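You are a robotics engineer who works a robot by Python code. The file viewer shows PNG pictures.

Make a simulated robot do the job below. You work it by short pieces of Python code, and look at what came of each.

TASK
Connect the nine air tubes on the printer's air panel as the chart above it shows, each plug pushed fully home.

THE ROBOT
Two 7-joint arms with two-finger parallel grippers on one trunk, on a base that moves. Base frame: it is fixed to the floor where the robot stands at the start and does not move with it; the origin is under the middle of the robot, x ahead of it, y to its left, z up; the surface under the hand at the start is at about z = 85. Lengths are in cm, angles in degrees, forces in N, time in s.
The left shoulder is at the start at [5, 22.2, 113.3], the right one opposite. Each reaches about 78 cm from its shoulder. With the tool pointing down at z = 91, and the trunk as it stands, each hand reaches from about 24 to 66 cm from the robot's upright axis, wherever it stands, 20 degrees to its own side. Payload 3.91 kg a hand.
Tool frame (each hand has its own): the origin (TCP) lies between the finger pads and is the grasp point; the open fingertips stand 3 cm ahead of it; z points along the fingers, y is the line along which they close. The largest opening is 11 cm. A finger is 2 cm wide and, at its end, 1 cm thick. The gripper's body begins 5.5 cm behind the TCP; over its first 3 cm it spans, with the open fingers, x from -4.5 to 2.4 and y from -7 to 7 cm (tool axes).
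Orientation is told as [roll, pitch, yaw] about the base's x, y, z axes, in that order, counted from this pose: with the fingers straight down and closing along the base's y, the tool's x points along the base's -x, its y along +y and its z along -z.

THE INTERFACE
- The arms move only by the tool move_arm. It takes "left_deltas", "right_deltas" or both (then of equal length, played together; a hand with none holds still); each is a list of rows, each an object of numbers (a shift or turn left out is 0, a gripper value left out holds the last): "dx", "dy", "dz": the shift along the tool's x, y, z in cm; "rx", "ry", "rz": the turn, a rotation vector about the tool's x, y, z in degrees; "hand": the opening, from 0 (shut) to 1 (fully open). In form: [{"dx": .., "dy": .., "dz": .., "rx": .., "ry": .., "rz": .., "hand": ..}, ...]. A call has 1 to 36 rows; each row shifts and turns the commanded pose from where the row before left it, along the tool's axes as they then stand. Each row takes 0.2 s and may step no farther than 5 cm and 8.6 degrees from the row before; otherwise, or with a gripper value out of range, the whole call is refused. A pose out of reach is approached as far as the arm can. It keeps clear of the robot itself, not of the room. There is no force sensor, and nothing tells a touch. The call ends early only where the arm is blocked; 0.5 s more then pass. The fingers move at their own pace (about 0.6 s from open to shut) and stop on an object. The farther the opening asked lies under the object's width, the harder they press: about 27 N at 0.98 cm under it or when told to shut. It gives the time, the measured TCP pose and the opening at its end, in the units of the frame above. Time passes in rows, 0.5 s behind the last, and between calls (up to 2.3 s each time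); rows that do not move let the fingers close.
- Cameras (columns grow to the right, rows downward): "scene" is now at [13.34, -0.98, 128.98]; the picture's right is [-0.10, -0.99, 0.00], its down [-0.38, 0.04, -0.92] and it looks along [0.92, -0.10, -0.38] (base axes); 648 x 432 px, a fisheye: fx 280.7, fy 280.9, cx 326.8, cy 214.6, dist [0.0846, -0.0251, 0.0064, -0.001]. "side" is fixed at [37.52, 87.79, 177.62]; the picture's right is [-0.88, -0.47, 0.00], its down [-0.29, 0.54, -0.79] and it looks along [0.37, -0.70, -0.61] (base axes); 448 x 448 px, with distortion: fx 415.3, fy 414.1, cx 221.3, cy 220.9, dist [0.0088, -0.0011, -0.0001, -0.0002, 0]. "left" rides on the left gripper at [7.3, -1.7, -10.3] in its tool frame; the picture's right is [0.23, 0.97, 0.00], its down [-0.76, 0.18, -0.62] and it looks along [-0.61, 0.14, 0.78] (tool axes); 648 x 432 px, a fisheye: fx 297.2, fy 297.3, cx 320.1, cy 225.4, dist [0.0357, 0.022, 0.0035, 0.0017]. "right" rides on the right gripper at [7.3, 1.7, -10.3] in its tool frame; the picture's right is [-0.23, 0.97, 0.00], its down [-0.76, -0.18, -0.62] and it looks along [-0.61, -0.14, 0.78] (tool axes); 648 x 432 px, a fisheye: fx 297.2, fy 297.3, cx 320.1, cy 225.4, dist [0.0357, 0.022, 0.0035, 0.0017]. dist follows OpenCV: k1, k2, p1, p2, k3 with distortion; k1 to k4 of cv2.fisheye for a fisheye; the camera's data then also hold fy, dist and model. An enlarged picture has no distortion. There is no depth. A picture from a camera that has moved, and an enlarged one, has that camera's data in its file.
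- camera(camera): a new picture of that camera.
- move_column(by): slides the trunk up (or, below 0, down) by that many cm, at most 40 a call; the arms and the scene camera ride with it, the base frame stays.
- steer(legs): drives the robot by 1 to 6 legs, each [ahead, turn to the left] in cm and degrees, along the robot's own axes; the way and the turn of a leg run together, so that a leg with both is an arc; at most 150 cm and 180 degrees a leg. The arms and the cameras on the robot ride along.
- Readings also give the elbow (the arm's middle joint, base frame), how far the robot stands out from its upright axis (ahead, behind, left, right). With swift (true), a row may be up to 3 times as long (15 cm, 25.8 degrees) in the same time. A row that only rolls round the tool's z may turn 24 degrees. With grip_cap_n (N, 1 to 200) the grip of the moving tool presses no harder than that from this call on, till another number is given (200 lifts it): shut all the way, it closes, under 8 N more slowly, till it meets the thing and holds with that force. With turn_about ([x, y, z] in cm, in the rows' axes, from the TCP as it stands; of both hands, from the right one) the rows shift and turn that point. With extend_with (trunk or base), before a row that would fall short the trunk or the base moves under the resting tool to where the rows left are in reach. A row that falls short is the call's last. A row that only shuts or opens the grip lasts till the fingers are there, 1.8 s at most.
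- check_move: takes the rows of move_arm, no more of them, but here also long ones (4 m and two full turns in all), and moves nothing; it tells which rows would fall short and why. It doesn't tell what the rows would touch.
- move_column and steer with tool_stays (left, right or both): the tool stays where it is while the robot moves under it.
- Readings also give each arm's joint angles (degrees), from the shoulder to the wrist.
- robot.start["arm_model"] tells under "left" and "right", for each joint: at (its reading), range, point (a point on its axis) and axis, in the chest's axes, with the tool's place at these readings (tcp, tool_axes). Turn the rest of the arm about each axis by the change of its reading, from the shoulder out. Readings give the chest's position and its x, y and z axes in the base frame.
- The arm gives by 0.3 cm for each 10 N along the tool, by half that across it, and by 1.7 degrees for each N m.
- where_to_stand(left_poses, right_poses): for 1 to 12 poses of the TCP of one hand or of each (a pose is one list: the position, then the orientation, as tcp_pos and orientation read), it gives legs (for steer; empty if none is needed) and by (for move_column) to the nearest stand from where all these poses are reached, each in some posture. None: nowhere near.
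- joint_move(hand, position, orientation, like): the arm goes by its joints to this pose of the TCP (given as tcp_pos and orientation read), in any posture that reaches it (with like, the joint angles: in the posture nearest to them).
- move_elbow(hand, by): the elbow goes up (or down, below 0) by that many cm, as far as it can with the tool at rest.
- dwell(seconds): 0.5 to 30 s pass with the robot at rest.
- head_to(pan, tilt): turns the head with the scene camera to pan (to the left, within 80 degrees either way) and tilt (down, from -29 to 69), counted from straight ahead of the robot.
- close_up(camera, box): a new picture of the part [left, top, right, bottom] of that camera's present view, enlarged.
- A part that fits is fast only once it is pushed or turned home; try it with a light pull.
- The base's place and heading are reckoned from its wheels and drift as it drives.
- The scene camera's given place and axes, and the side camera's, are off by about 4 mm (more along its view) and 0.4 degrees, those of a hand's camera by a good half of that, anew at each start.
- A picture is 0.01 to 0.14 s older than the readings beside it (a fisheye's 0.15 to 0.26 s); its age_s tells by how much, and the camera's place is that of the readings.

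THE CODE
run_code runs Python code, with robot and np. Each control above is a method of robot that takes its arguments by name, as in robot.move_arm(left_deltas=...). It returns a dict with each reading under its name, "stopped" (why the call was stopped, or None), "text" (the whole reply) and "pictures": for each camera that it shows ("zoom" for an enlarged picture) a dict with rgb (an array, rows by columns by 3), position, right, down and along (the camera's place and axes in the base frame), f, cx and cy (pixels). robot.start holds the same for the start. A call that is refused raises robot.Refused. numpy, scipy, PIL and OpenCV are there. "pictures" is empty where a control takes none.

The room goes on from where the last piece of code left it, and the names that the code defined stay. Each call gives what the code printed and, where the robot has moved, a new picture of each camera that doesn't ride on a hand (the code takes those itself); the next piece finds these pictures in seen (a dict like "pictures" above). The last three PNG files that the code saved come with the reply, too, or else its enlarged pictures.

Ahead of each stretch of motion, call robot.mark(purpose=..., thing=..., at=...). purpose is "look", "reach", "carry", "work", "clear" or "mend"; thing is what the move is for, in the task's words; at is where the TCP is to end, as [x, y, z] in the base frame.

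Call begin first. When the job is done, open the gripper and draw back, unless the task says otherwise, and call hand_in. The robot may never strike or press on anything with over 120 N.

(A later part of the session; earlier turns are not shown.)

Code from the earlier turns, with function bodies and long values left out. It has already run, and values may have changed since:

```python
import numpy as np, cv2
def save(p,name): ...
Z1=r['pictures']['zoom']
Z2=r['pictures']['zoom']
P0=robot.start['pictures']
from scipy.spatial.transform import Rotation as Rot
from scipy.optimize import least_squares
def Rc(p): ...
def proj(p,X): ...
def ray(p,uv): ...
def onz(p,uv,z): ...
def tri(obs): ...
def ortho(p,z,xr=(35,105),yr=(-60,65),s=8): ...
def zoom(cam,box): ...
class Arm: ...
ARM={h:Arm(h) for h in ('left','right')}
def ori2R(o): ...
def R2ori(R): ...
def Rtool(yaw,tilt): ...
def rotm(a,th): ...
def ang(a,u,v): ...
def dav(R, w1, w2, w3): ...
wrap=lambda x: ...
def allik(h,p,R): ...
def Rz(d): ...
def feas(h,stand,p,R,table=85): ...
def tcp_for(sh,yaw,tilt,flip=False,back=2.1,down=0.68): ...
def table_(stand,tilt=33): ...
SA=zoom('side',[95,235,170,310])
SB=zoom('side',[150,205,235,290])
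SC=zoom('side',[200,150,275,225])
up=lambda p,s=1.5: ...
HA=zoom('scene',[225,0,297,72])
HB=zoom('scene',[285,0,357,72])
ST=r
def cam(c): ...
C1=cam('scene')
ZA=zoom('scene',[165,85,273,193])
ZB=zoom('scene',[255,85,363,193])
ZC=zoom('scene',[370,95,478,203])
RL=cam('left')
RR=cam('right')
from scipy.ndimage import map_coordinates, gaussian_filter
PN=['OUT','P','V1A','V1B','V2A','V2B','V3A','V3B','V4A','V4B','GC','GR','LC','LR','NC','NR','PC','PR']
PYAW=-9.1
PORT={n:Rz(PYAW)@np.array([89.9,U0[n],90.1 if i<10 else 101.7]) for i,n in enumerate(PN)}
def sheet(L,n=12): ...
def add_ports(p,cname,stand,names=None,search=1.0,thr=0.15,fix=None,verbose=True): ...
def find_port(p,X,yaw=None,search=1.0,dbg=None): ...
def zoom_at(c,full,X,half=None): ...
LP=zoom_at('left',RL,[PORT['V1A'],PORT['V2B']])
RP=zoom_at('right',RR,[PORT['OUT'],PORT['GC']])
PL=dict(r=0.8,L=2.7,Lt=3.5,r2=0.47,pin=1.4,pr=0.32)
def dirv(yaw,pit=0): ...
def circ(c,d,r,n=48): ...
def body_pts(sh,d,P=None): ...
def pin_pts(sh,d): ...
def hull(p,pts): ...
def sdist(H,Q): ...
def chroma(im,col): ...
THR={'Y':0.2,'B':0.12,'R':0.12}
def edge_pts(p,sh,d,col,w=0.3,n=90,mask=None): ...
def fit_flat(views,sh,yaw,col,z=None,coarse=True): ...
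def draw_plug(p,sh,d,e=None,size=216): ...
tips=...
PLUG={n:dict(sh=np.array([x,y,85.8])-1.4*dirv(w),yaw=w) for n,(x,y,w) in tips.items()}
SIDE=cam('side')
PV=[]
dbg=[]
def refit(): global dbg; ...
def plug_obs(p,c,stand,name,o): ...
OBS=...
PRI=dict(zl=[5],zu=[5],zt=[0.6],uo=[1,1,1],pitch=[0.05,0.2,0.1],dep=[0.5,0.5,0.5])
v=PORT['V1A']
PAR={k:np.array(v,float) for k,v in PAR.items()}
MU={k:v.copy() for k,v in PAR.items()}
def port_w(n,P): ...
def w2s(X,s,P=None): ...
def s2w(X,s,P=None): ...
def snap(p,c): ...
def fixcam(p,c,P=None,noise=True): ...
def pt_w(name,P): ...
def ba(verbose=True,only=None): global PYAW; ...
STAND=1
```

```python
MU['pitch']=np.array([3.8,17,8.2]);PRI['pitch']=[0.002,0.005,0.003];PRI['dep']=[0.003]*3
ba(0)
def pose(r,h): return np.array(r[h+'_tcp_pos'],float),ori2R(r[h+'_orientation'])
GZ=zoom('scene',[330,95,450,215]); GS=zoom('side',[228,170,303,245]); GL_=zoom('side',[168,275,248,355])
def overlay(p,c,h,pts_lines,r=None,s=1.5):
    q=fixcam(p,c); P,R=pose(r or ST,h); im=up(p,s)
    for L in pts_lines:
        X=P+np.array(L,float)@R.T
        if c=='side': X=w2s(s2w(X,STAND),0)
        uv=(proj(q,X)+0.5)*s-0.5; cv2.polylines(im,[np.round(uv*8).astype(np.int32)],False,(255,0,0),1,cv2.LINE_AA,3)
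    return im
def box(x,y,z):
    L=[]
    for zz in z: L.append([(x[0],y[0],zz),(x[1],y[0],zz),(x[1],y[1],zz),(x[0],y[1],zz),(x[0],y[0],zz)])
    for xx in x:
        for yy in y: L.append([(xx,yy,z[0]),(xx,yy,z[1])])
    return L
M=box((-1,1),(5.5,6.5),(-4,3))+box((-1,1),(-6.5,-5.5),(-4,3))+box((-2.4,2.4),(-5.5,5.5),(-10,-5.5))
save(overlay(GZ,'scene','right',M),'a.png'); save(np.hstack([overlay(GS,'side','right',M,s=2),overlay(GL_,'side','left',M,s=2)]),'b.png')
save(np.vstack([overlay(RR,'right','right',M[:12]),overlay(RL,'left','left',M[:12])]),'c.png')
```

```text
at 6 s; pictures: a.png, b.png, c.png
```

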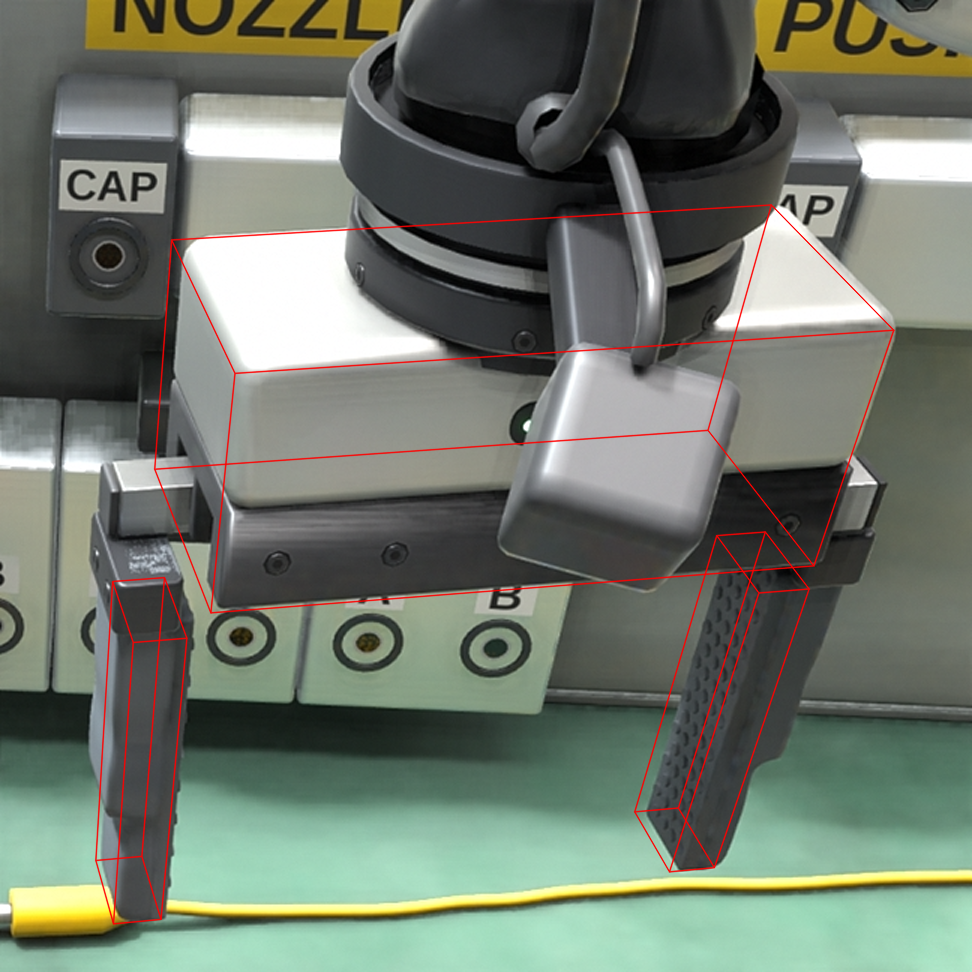

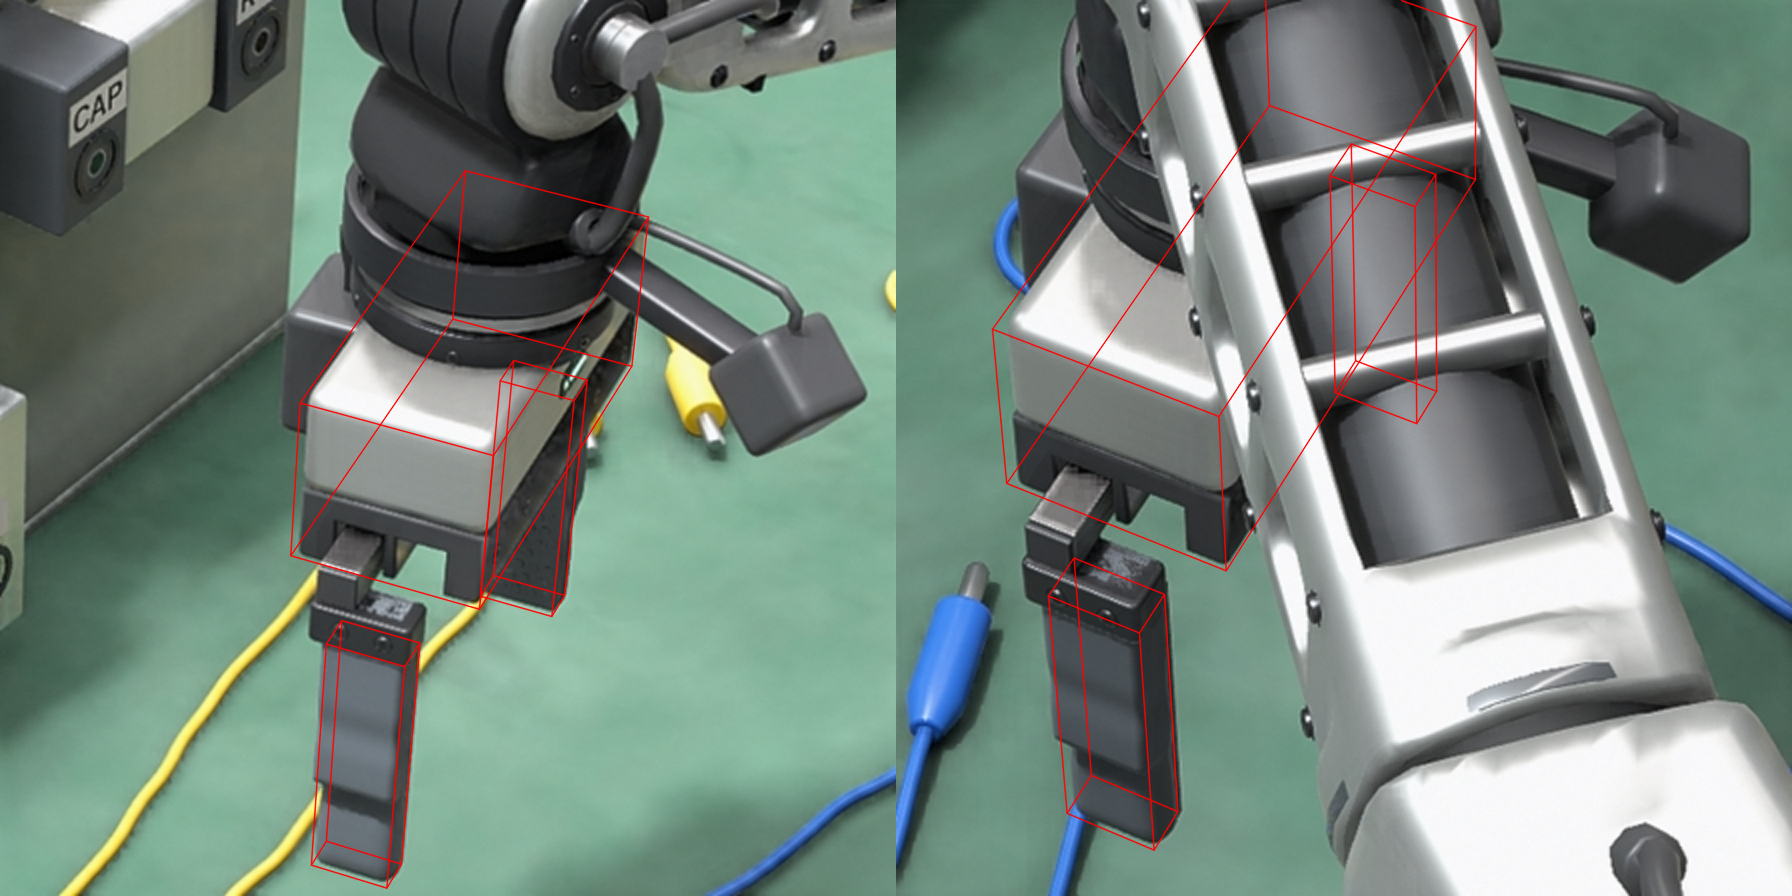

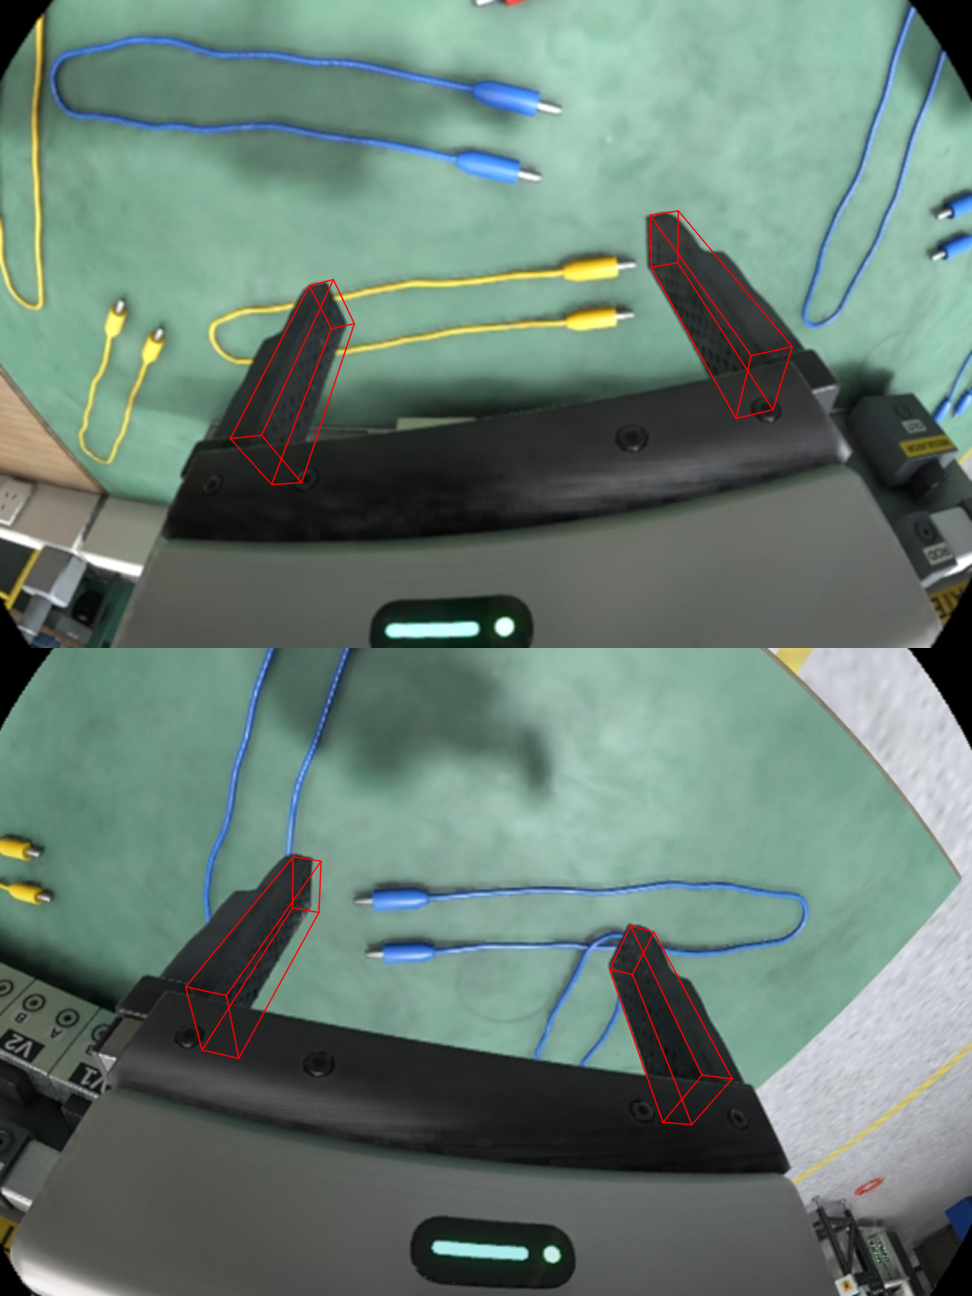

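```python
FL=np.diag([-1.,-1,1]); TILT=38.; ZT=85.0
def Rf(yaw,tilt,roll=0): return Rz(yaw)@rotm(np.array([1.,0,0]),np.radians(roll))@Rtool(0,tilt)@FL
def Rf_inv(R,near):
    y=-R[:,1]; s=least_squares(lambda v:Rot.from_matrix(Rf(*v).T@R).as_rotvec(),[near+wrap(np.degrees(np.arctan2(y[1],y[0]))-90-near),20,0]); return s.x
YAW={'right':182.5,'left':-177.4}; HAND={'right':1.0,'left':1.0}
def state(h):
    p,R=pose(ST,h); o=Rf_inv(R,YAW[h]); YAW[h]=o[0]; return np.r_[p,o,HAND[h]]
def grasp_vec(sh,yaw,tilt=TILT,back=2.08,zc=None,hand=0.28,roll=0):
    R=Rf(yaw,tilt,roll); C=np.array(sh)-back*dirv(yaw); C[2]=ZT-0.03 if zc is None else zc
    return np.r_[C-R@np.array([-1,0,3.]),yaw,tilt,roll,hand]
def off(v,dx=0,dy=0,dz=0,fwd=0,left=0,hand=None,yaw=None,tilt=None):
    v=v.copy(); v[:3]+=np.array([dx,dy,dz])+fwd*dirv(v[3])+left*dirv(v[3]+90)
    if hand is not None: v[6]=hand
    if yaw is not None: v[3]=yaw
    if tilt is not None: v[4]=tilt
    return v
def smooth(W,vmax=4.4,wmax=8.0,acc=0.4,blend=0.5,vend=0.0):
    W=[np.array(w,float) for w in W]; pts=[W[0]]
    for i in range(1,len(W)-1):
        a=W[i]+(W[i-1]-W[i])*blend; b=W[i]+(W[i+1]-W[i])*blend
        pts+=list(np.linspace(pts[-1],a,12)[1:])+[(1-t)**2*a+2*t*(1-t)*W[i]+t*t*b for t in np.linspace(0,1,25)[1:]]
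    pts+=list(np.linspace(pts[-1],W[-1],40)[1:]); pts=np.array(pts)
    Rs=Rot.from_matrix([Rf(*p[3:6]) for p in pts]); dth=np.degrees((Rs[:-1].inv()*Rs[1:]).magnitude())
    m=np.maximum(np.linalg.norm(np.diff(pts[:,:3],axis=0),axis=1)/vmax,dth/wmax)+1e-7; s=np.r_[0,np.cumsum(m)]; L=s[-1]
    n=max(1,int(L))
    while True:
        k=np.arange(n)+0.5; v=np.minimum(1,np.minimum((k+0.5)*acc,vend+(n-k+0.2)*acc))
        if v.sum()>=L: break
        n+=1
    t=np.cumsum(v)*L/v.sum()
    return np.stack([np.interp(t,s,pts[:,j]) for j in range(7)],1)
def to_rows(v0,V):
    rows=[]; p,R=v0[:3],Rf(*v0[3:6])
    for v in V:
        R2=Rf(*v[3:6]); d=R.T@(v[:3]-p); r=np.degrees(Rot.from_matrix(R.T@R2).as_rotvec())
        rows.append(dict(zip(['dx','dy','dz','rx','ry','rz','hand'],[round(float(x),4) for x in np.r_[d,r,np.clip(v[6],0,1)]]))); p,R=v[:3],R2
    return rows
def grip_pts(h,hand):
    g=max(hand*5.5,0.7); P=[]
    for s in(1,-1):
        P+=[(x,s*y,z,0) for x in(-1,1) for y in(g,g+1) for z in(3,1)]+[(x,s*y,z,0) for x in(-1,1) for y in(g,g+1.7) for z in(0.5,-2,-5.5)]
    P+=[(x,y,z,0) for x in(-2.3,2.3) for y in np.linspace(-5.4,5.4,9) for z in(-5.5,-7.7,-10)]+[(-4.5,y,z,0) for y in(-2,0,2) for z in(-5.5,-10)]
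    sy=1.7 if h=='right' else -1.7
    P+=[(8.0,sy*1.1,-11.2,2.1),(5,sy*.7,-12,1),(0,0,-12.5,3.7),(0,0,-19,5.0)]
    return np.array(P,float)
DONE={}
def dbox(X,lo,hi): 
    d=np.maximum(np.array(lo)-X,X-np.array(hi)); return np.linalg.norm(np.maximum(d,0),axis=1)+np.minimum(d.max(1),0)
def clearance(h,V):
    out=[]
    for v in V:
        G=grip_pts(h,v[6]); X=s2w(v[:3]+G[:,:3]@Rf(*v[3:6]).T,STAND); r=G[:,3]
        d=np.minimum.reduce([dbox(X,[0,-29,85],[6,23,105.5]),dbox(X,[0,-45,99],[6,23,105.5]),dbox(X,[4.3,-47,85],[20,26,145])])-r
        dp=min([ (dbox(X,port_w(n,PAR)-[3.4,.7,.7],port_w(n,PAR)+[0,.7,.7])-r).min() for n in DONE]+[99])
        oh='left' if h=='right' else 'right'; vo=state(oh) if not out else vo; Go=grip_pts(oh,vo[6]); Xo=s2w(vo[:3]+Go[:,:3]@Rf(*vo[3:6]).T,STAND)
        do=(np.linalg.norm(X[:,None]-Xo[None],axis=2)-r[:,None]-Go[:,3][None]).min()
        out.append((d.min(),(X[:,2]-r).min()-ZT,dp,do))
    return np.array(out)
def chest(r=None):
    r=r or ST; return np.array(r['chest position']),np.array(r['chest axes']).T
def check(h,V,v0=None):
    v0=state(h) if v0 is None else v0; c=clearance(h,V); print('rows',len(V),'min clear panel/table/plugs/other hand',c.min(0),'at',c.argmin(0))
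    step=max(1,int(np.ceil(len(V)/36))); VV=list(V[step-1::step])+([V[-1]] if len(V)%step else [])
    t=robot.check_move(**{h+'_deltas':to_rows(v0,VV)}); print(t['text'][:700]); return t
def run(h,V,**kw):
    global ST
    rows=to_rows(state(h),V)
    for i in range(0,len(rows),36):
        ST=robot.move_arm(**{h+'_deltas':rows[i:i+36]},**kw)
        if ST['stopped']: print('STOPPED',ST['stopped']); break
    YAW[h]=V[-1][3]; HAND[h]=V[-1][6]; v=state(h)
    print(h,'t',ST['time'],'at',v[:6],'err',(v-V[-1])[:6],'gap',ST[h+'_finger_gap'],'q',ST[h+'_joint angles'],'chest',ST['chest position'])
    return v
def plug_s(n):
    v=PAR['p_'+n]; return w2s(np.r_[v[:2],ZT+0.7],STAND),v[2]+PYAW
def ins_vec(port,gap,tilt=TILT,back=2.08,hand=0.0):
    return grasp_vec(PORT[port]-gap*dirv(PYAW),PYAW,tilt,back,zc=PORT[port][2]-0.7,hand=hand)
print(state('right'),state('left'))
sh,yw=plug_s('Y1a'); g=grasp_vec(sh,yw); v0=state('right'); pre=off(g,dz=3.5)
V=smooth([v0,off(pre,dx=-4,dz=2),pre]); t=check('right',V); print(t.keys())
print(g,clearance('right',[g]))
V2=smooth([g,off(g,dz=5,dx=-1.5),off(ins_vec('PR',12),yaw=20),ins_vec('PR',3)])
check('right',np.vstack([V,[g],V2,[ins_vec('PR',0)]]))
```

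```text
[ 71.17  -4.95 100.07 182.5    0.     0.1    1.  ] [  70.31   35.67  100.01 -177.4    -0.1     0.      1.  ]
rows 16 min clear panel/table/plugs/other hand [ 1.12  3.47 99.   25.82] at [15 15  0  6]
every row is in reach
dict_keys(['stopped', 'text', 'every row is in reach', 'pictures'])
[82.61 -1.16 87.95 88.5  38.    0.    0.28] [[ 1.05 -0.03 99.   30.82]]
rows 33 min clear panel/table/plugs/other hand [ 0.5  -0.03 99.   25.82] at [32 16  0  6]
every row is in reach
at 6 s; pictures: scene, side
```

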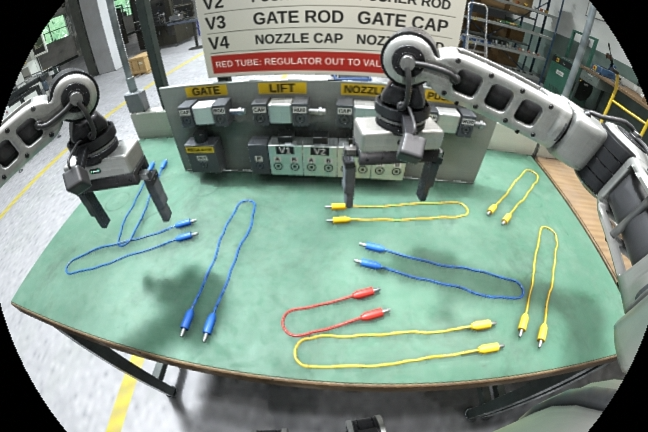

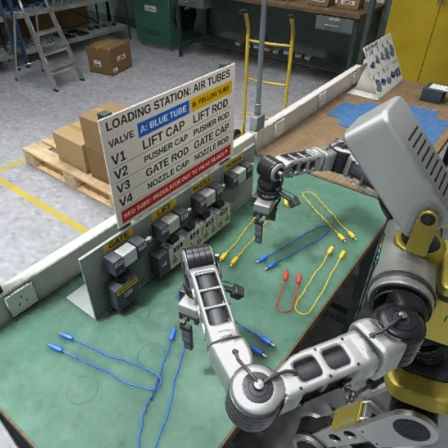

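```python
pre=off(g,dz=3.5,dx=-0.8); V=smooth([v0,off(pre,dx=-3,dz=2),pre])
robot.mark(purpose='reach',thing='yellow air tube, first plug',at=list(map(float,g[:3])))
run('right',V)
F=cam('right'); Zp=zoom_at('right',F,np.vstack([body_pts(plug_s(n)[0],dirv(yw)) for n in('Y1a','Y1b')]))
save(up(F,1.5),'a.png'); save(Zp,'b.png')
```

```text
right t 9.5 at [81.81 -1.11 91.4  88.56 37.9   0.08] err [ 0.    0.05 -0.05  0.06 -0.1   0.08] gap 3.07 q [70.5, 36.5, -70.7, 74.5, -76.2, 69.8, -56.0] chest [27.07, 8.26, 113.25]
at 9 s; pictures: scene, side, a.png, b.png
```

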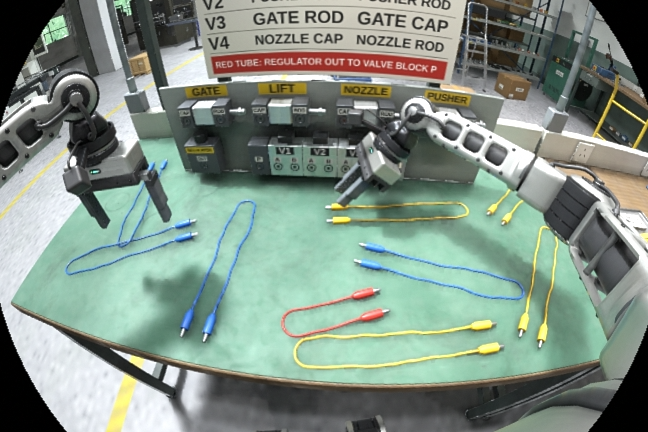

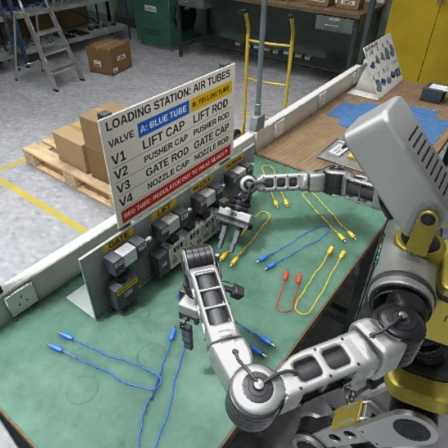

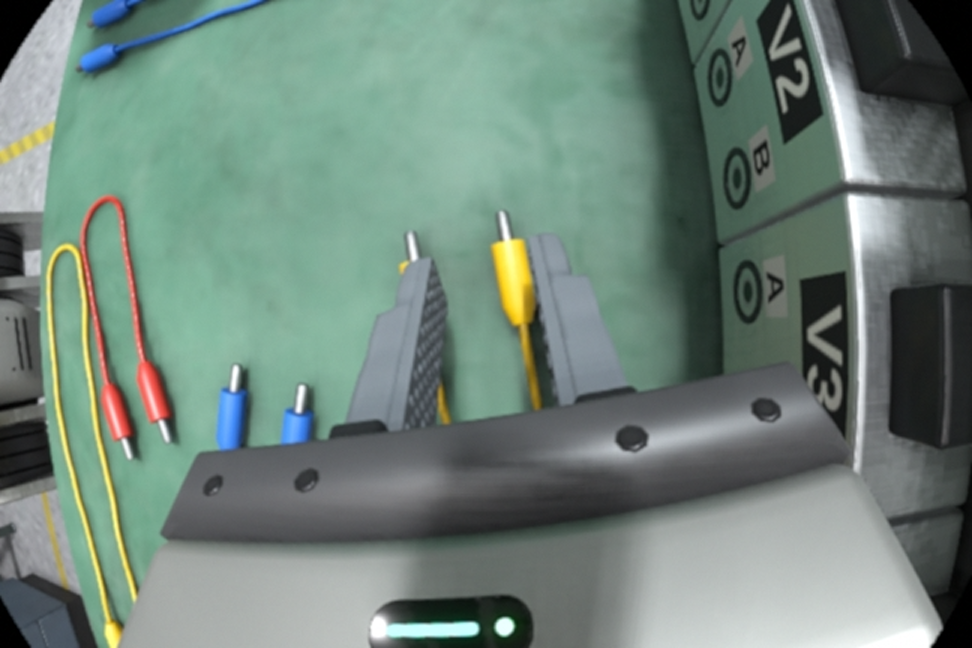

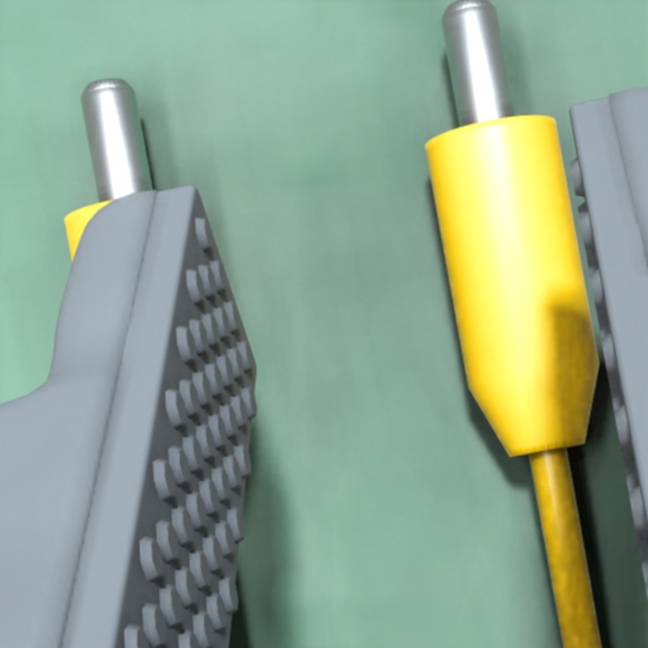

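```python
def see_plug(c,F,n,add=True,coarse=True):
    sh,yw=plug_s(n); d=dirv(yw)
    p=zoom_at(c,fixcam(F,c),np.vstack([body_pts(sh,d),pin_pts(sh,d)])); q=fixcam(p,c)
    o=fit_flat([q],sh,yw,n[0],coarse=coarse)
    if o is None: print(n,'not seen'); return None
    print(c,n,o['sh'],round(o['yaw'],2),'moved',o['sh']-sh,round(o['yaw']-yw,2),'n',o['n'],'res',round(o['res'],4),'bias',round(o['bias'],4))
    dbg.append(draw_plug(q,o['sh'],dirv(o['yaw']),o['EP'][0][0],324)); o['p']=p
    if add:
        for ob in plug_obs(q,c,STAND,n,o): ob['p']=p; OBS.append(ob)
    return o
def see_ports(c,F,names,search=0.5,thr=0.2,add=True,verbose=True):
    out=[]
    for n in names:
        q=fixcam(F,c); X=PORT[n] if c!='side' else w2s(port_w(n,PAR),0)
        uv=proj(q,X)[0]; H,W=F['rgb'].shape[:2]
        if not(15<uv[0]<W-15 and 15<uv[1]<H-15): continue
        p=zoom_at(c,q,circ(X,dirv(PYAW),1.5)); d=[]
        o=find_port(fixcam(p,c),X,search=search,dbg=d)
        if o is None: continue
        cv2.putText(d[0],n,(2,12),0,0.4,(255,255,0),1); dbp.append(d[0])
        if verbose: print(c,n,round(o[1],2),o[2],end=' | ')
        if o[1]>thr: out.append(dict(p=p,cam=c,stand=0 if c=='side' else STAND,name=n,uv=o[0]))
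    if verbose: print()
    if add: OBS.extend(out)
    return out
dbg=[];dbp=[]
for n in('Y1a','Ra','Rb','B3b'): see_plug('right',F,n)
see_ports('right',F,['V2A','V2B','V3A'])
FS=cam('scene'); see_ports('scene',FS,['PC','PR','NC','V3A'])
ba()
q=fixcam(Zp,'right'); P,R=pose(ST,'right')
for uv in[(569,106),(196,186)]:
    d=R.T@ray(q,uv)[0]; o=R.T@(q['position']-P); print('finger corner',o+d*(3-o[2])/d[2])
print(plug_s('Y1a'))
save(sheet(dbg,4),'a.png'); save(sheet(dbp,8),'b.png'); save(up(zoom('side',[210,160,290,250]),2),'c.png')
```

```text
right Y1a [82.69  2.18 85.7 ] 88.62 moved [0.  0.2 0. ] 0.11 n 86 res 0.0021 bias -0.0017
right Ra [62.12 -2.3  85.7 ] -79.96 moved [0.15 0.19 0.  ] 0.04 n 85 res 0.0054 bias -0.0048
right Rb [58.2  -2.99 85.7 ] -80.02 moved [0.19 0.2  0.  ] 0.09 n 86 res 0.008 bias -0.0018
B3b not seen
right V2A 0.55 [ 0.04  0.23 -0.06] | right V2B 0.59 [ 0.04  0.21 -0.06] | right V3A 0.57 [ 0.03  0.21 -0.06] | 
scene PC 0.07 [ 0.09  0.51 -0.52] | scene PR 0.02 [-0.01 -0.04  0.32] | scene NC 0.65 [0.   0.02 0.01] | scene V3A 0.72 [0.01 0.04 0.02] | 
zl [90.01] +- [0.14]
zu [101.8] +- [0.13]
zt [85.7] +- [0.13]
uo [18.5  4.3 19.6] +- [0.02 0.01 0.01]
pitch [ 3.8 17.   8.2] +- [0. 0. 0.]
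dep [ 0. -0. -0.] +- [0. 0. 0.]
m_scene [ 0.06 -0.25 -0.08  0.04  0.45 -0.08] +- [0.11 0.1  0.13 0.08 0.08 0.07]
m_side [ 0.05  0.19 -0.08 -0.13  0.21 -0.08] +- [0.22 0.17 0.15 0.06 0.1  0.09]
m_left [ 0.2   0.18 -0.05  0.03 -0.01 -0.  ] +- [0.11 0.11 0.17 0.13 0.16 0.1 ]
m_right [-0.05 -0.06  0.1  -0.1   0.04 -0.01] +- [0.08 0.08 0.13 0.09 0.08 0.09]
s0 [92.95 12.99 -9.39] +- [0.12 0.14 0.12]
s1 [92.81 13.16 -9.47] +- [0.08 0.08 0.1 ]
finger corner [0.86 1.7  3.  ]
finger corner [ 0.84 -1.54  3.  ]
(array([82.73,  2.07, 85.7 ]), np.float64(88.52764889900973))
at 9 s; pictures: a.png, b.png, c.png
```

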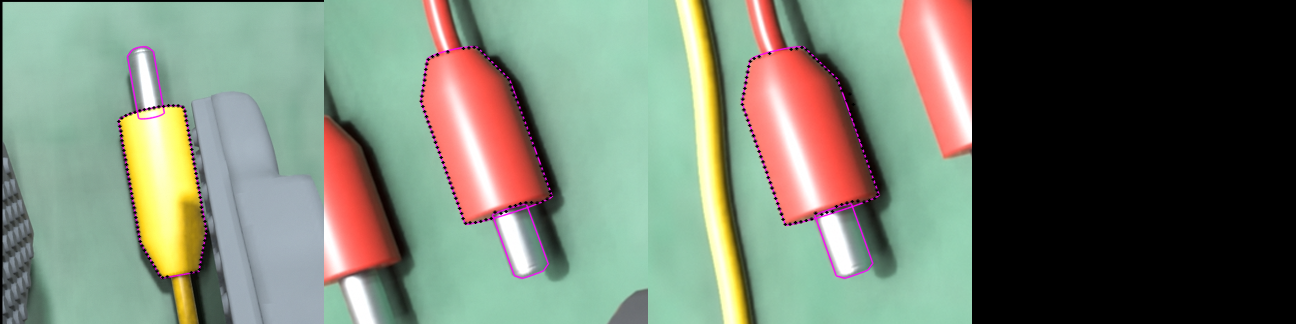

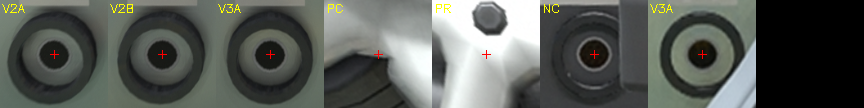

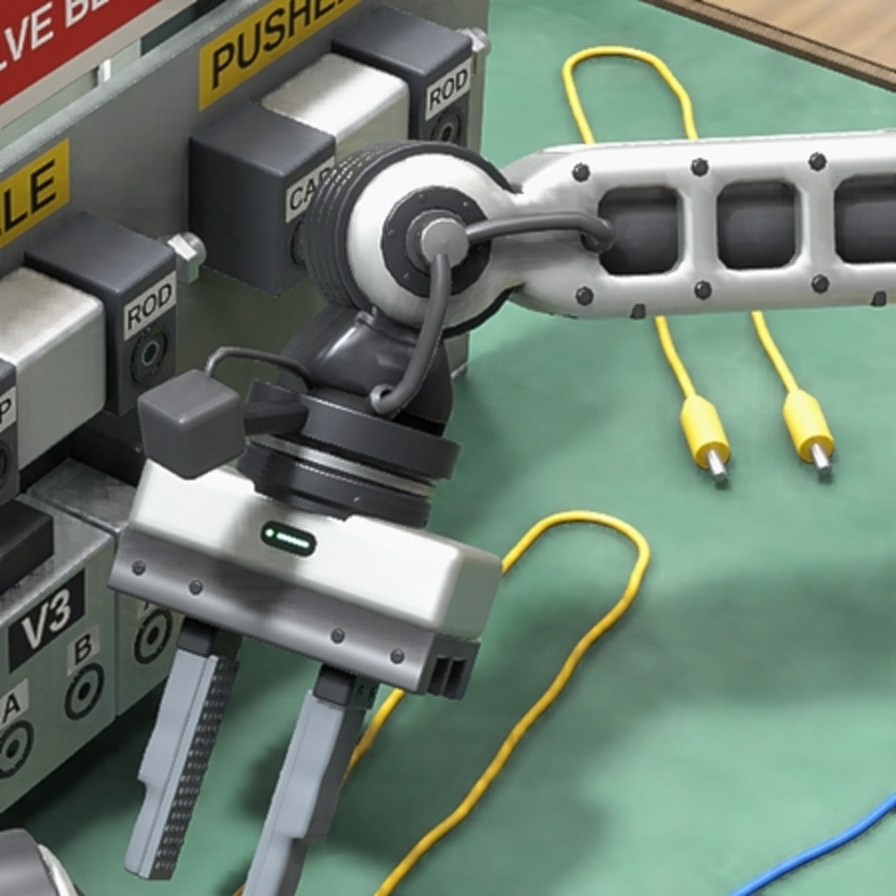

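```python
sh,yw=plug_s('Y1a'); g=grasp_vec(sh,yw,zc=84.98); v0=state('right')
V=smooth([v0,off(g,dz=1.8),g],vmax=1.5,acc=0.4); V=np.vstack([V,[g],[off(g,hand=0)]]); print(V[:,:3])
run('right',V)
F=cam('right'); Zp=zoom_at('right',F,np.vstack([body_pts(sh,dirv(yw)),pin_pts(sh,dirv(yw))]))
save(Zp,'a.png'); FS=cam('scene'); save(zoom_at('scene',FS,[sh]),'b.png'); save(up(zoom_at('side',SIDE,[sh],half=25),1.5),'c.png')
```

```text
[[82.02 -1.1  90.99]
 [82.41 -1.08 90.17]
 [82.65 -1.07 89.06]
 [82.65 -1.07 88.28]
 [82.65 -1.07 87.96]
 [82.65 -1.07 87.96]
 [82.65 -1.07 87.96]]
right t 11.4 at [82.48 -1.23 87.93 88.6  38.4   0.  ] err [-0.17 -0.16 -0.03  0.07  0.4   0.  ] gap 1.25 q [67.4, 34.5, -71.0, 69.8, -76.4, 67.6, -60.8] chest [27.08, 8.27, 113.25]
at 11 s; pictures: scene, side, a.png, b.png, c.png
```

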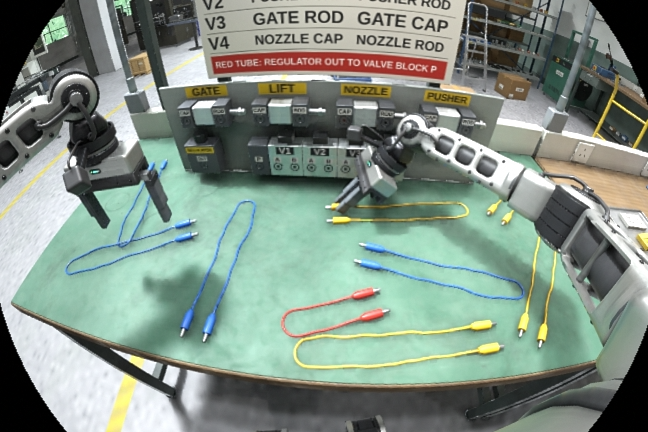

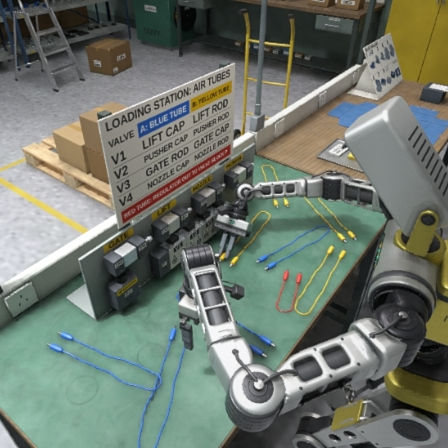

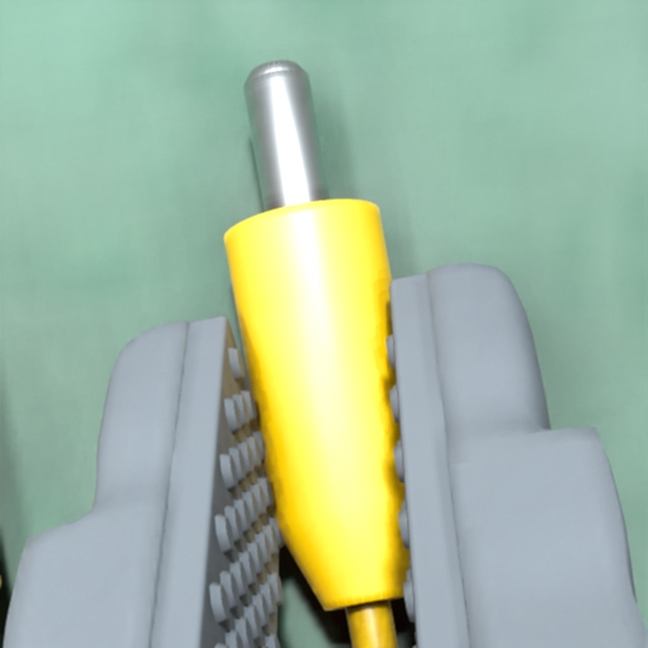

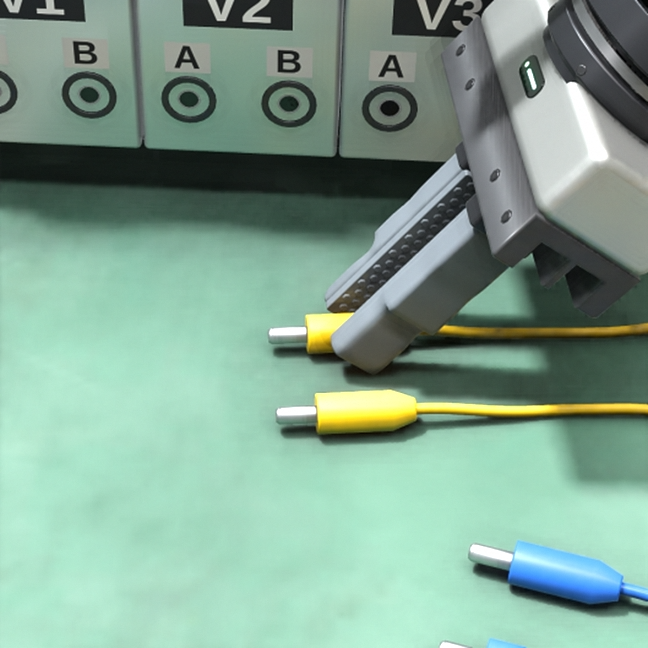

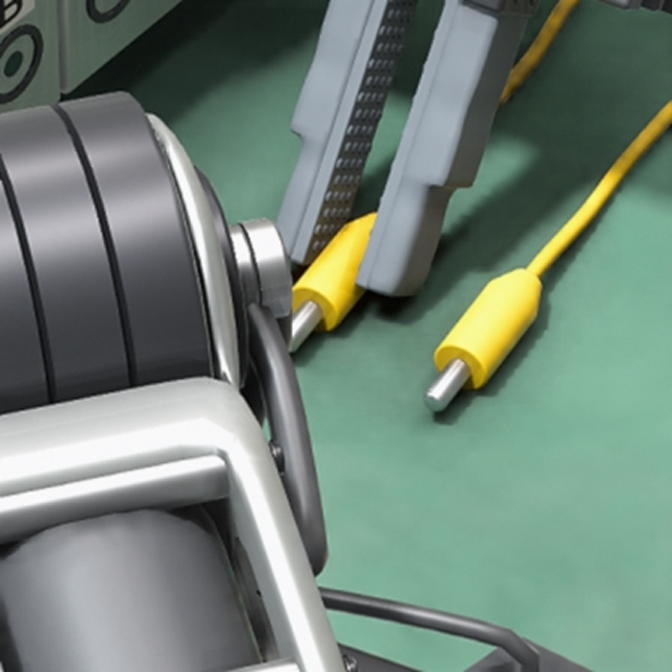

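```python
TC={}
def tc_est(h,L):
    ps=[];Rs=[]
    for r,p in L:
        P,R=pose(r,h); ps.append(R.T@(p['position']-P)); Rs.append(R.T@Rc(p).T)
    print(h,np.array(ps)); TC[h]=(np.mean(ps,0),Rot.from_matrix(Rs).mean().as_matrix())
tc_est('right',[(robot.start,P0['right']),(ST,F)]); tc_est('left',[(robot.start,P0['left']),(ST,cam('left'))])
def toolcam(p,h):
    # camera in the level hand frame: origin at the lowest finger corner, x ahead, y left, z up (hand at TILT)
    q={a:b for a,b in p.items()}; q['position']=TC[h][0]; q['right'],q['down'],q['along']=TC[h][1].T
    q=fixcam(q,h,noise=False); R=Rf(0,TILT); q['position']=R@(q['position']-[-1,0,3.])
    for k in('right','down','along'): q[k]=R@q[k]
    return q
def inhand(h,F,col,x0=None,sig=(1,0.15,0.15,2,2),show=True):
    x0=np.array([2.08,0,0.7,0,0.]) if x0 is None else np.array(x0); q=toolcam(F,h)
    p=zoom_at(h,q,np.vstack([body_pts(x0[:3],dirv(0)),pin_pts(x0[:3],dirv(0))])); q=toolcam(p,h); x=x0.copy()
    for w in(0.6,0.25,0.1):
        e,sc=edge_pts(q,x[:3],dirv(x[3],x[4]),col,w,n=200)
        X=onz(q,e,x[2]); side=1 if h=='left' else -1
        e=e[~((X[:,1]*side>0.3)&(X[:,0]<1.55)&(X[:,0]>-1.15))]
        f=lambda x:np.r_[sdist(hull(q,body_pts(x[:3],dirv(x[3],x[4]))),e)/sc/0.01,0.7*(x-x0)/sig]
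        s=least_squares(f,x,loss='soft_l1' if w>0.3 else 'cauchy',f_scale=5 if w>0.3 else 1,x_scale=[1,1,1,20,20]); x=s.x
    print('in hand: ahead,left,up,yaw,pitch',x,'n',len(e),'res',np.median(np.abs(s.fun[:-5])).round(2))
    if show: dbg.append(draw_plug(q,x[:3],dirv(x[3],x[4]),e,648))
    return x,p
dbg=[]; IH,_=inhand('right',F,'Y')
v0=state('right'); pre=ins_vec('PR',3.2)
V=smooth([v0,off(v0,dz=5,dx=-2),off(ins_vec('PR',11),yaw=15,dz=-1),off(ins_vec('PR',6)),pre],vmax=4)
t=check('right',V)
robot.mark(purpose='carry',thing='yellow air tube to PUSHER ROD',at=list(map(float,pre[:3])))
if t['every row is in reach']: run('right',V)
F=cam('right'); IH2,Zp=inhand('right',F,'Y')
save(up(F,1.5),'a.png'); save(np.hstack(dbg),'b.png'); save(up(zoom_at('side',SIDE,[PORT['PR']-[2,0,0]],half=25),1.5),'c.png')
```

```text
right [[  7.26   1.58 -10.3 ]
 [  7.42   1.76 -10.44]]
left [[  7.33  -1.87 -10.23]
 [  7.47  -1.72 -10.33]]
in hand: ahead,left,up,yaw,pitch [ 2.15 -0.1   0.63 -0.32 -1.15] n 122 res 0.51
rows 16 min clear panel/table/plugs/other hand [ 1.73  1.38 99.   30.26] at [0 0 0 1]
every row is in reach
in hand: ahead,left,up,yaw,pitch [ 2.16 -0.1   0.61 -0.45 -0.7 ] n 123 res 0.45
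at 11 s; pictures: scene, side, a.png, b.png, c.png
```

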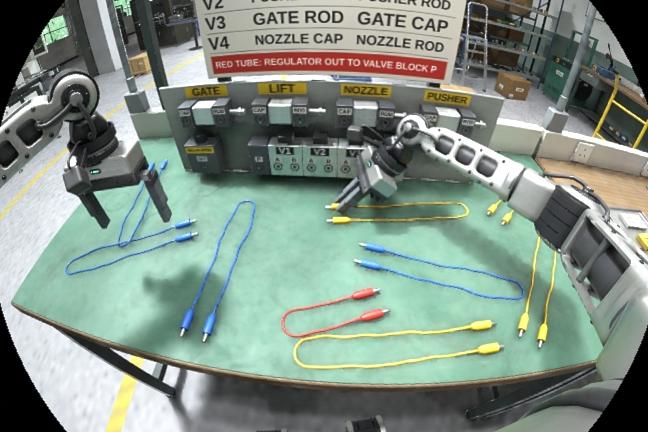

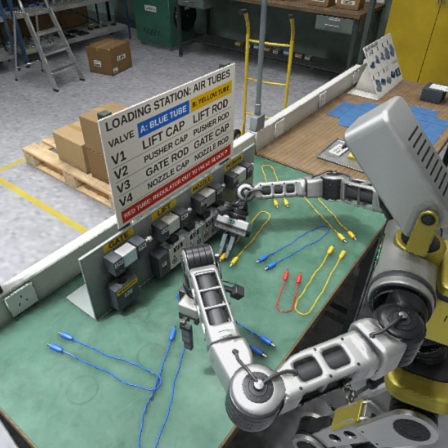

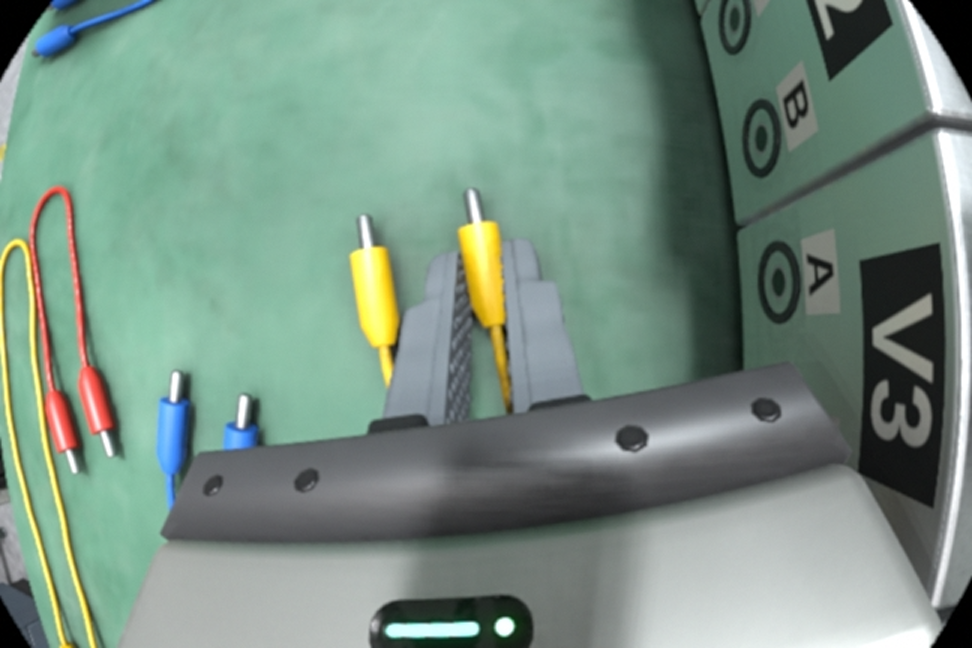

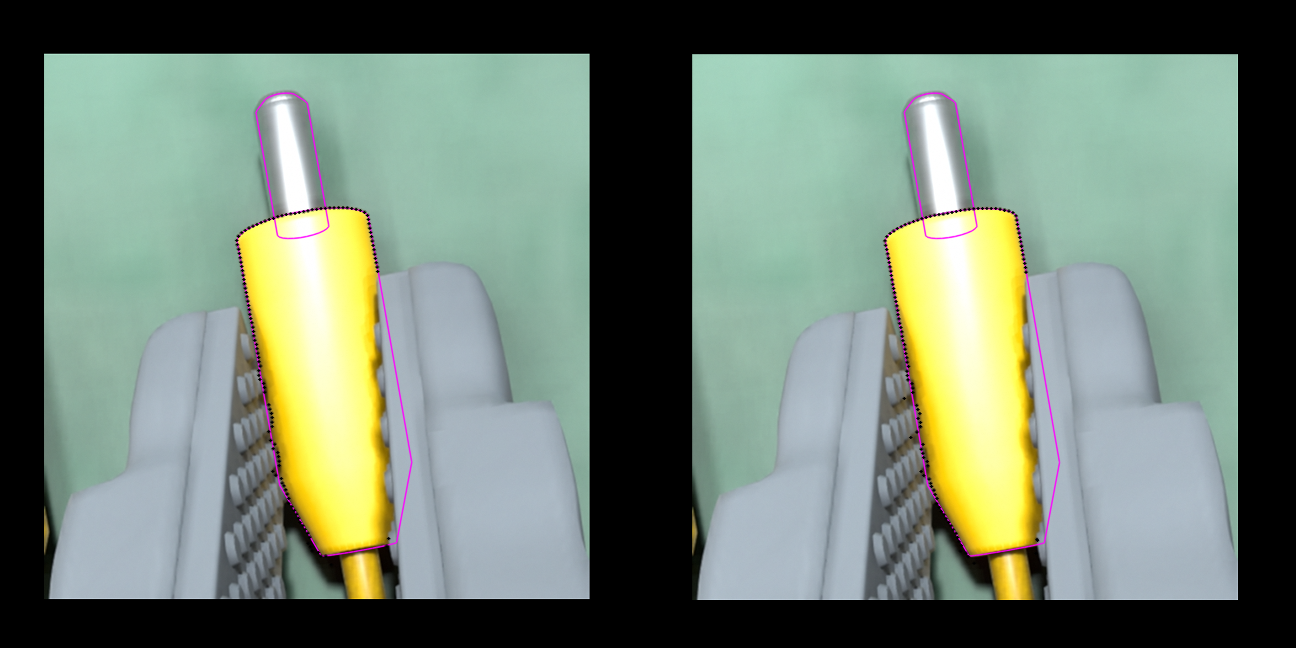

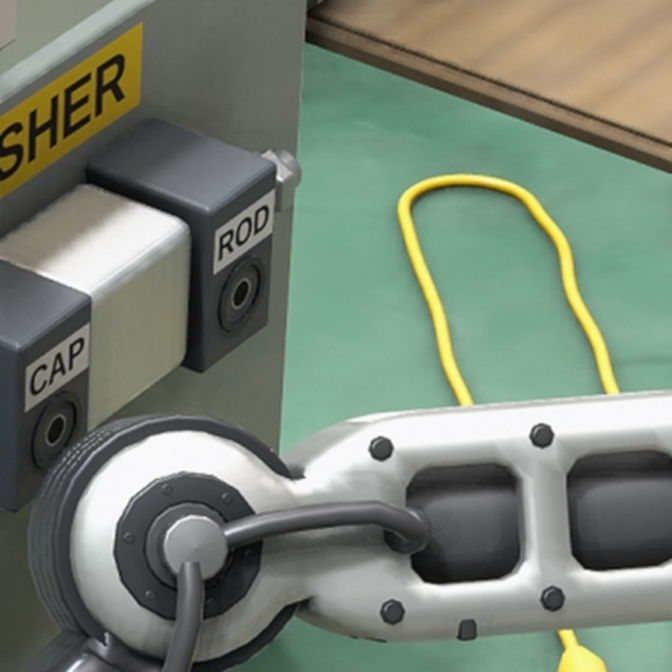

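```python
print(repr(t['every row is in reach']))
LOG=[]; CMD={h:pose(ST,h) for h in('left','right')}
def reach_ok(t): return 'every row is in reach' in t['text']
def run(h,V,**kw):
    global ST
    rows=to_rows(state(h),V)
    for i in range(0,len(rows),36):
        ST=robot.move_arm(**{h+'_deltas':rows[i:i+36]},**kw)
        p,R=CMD[h]
        for r in rows[i:i+36]: p=p+R@[r['dx'],r['dy'],r['dz']]; R=R@Rot.from_rotvec(np.radians([r['rx'],r['ry'],r['rz']])).as_matrix()
        CMD[h]=(p,R)
        if ST['stopped']: print('STOPPED',ST['stopped']); break
    YAW[h]=V[-1][3]; HAND[h]=V[-1][6]; v=state(h); Fh=cam(h); P,R=pose(ST,h)
    Rcam=Rc(Fh).T@TC[h][1].T; pc=Fh['position']-Rcam@TC[h][0]; c,Rch=chest(); pf,Rfk=ARM[h].fk(ST[h+'_joint angles']); pf=c+Rch@pf
    LOG.append(dict(h=h,st={k:v for k,v in ST.items() if k!='pictures'},cmd=CMD[h],cam={k:v for k,v in Fh.items() if k!='rgb'}))
    print(h,'t',ST['time'],'at',v[:6],'err',(v-V[-1])[:6],'gap',ST[h+'_finger_gap'],'q',ST[h+'_joint angles'],'chest',ST['chest position'])
    print('   reading minus: cmd',P-CMD[h][0],' cam',P-pc,' fk',P-pf)
    return Fh
for h,s in(('right',1),('left',-1)): TC[h]=(np.array([7.33,1.7*s,-10.32]),TC[h][1])
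robot.mark(purpose='carry',thing='yellow air tube to PUSHER ROD',at=list(map(float,pre[:3])))
F=run('right',V)
dbg=[]; IH2,Zp=inhand('right',F,'Y')
save(up(F,1.5),'a.png'); save(np.hstack(dbg),'b.png'); save(up(zoom_at('side',SIDE,[PORT['PR']-[2,0,0]],half=25),1.5),'c.png')
```

```text
''
right t 15.1 at [ 80.21 -24.71 104.13  -9.29  38.1   -0.24] err [ 0.17  0.15  0.05  0.18  0.1  -0.24] gap 1.25 q [78.1, 68.4, -65.1, 109.3, -119.2, 80.3, 50.5] chest [27.09, 8.28, 113.85]
   reading minus: cmd [0.17 0.15 0.05]  cam [-0.    0.06 -0.03]  fk [-0.04 -0.02 -0.18]
in hand: ahead,left,up,yaw,pitch [ 2.18 -0.1   0.59  0.34  0.45] n 128 res 0.32
at 15 s; pictures: scene, side, a.png, b.png, c.png
```

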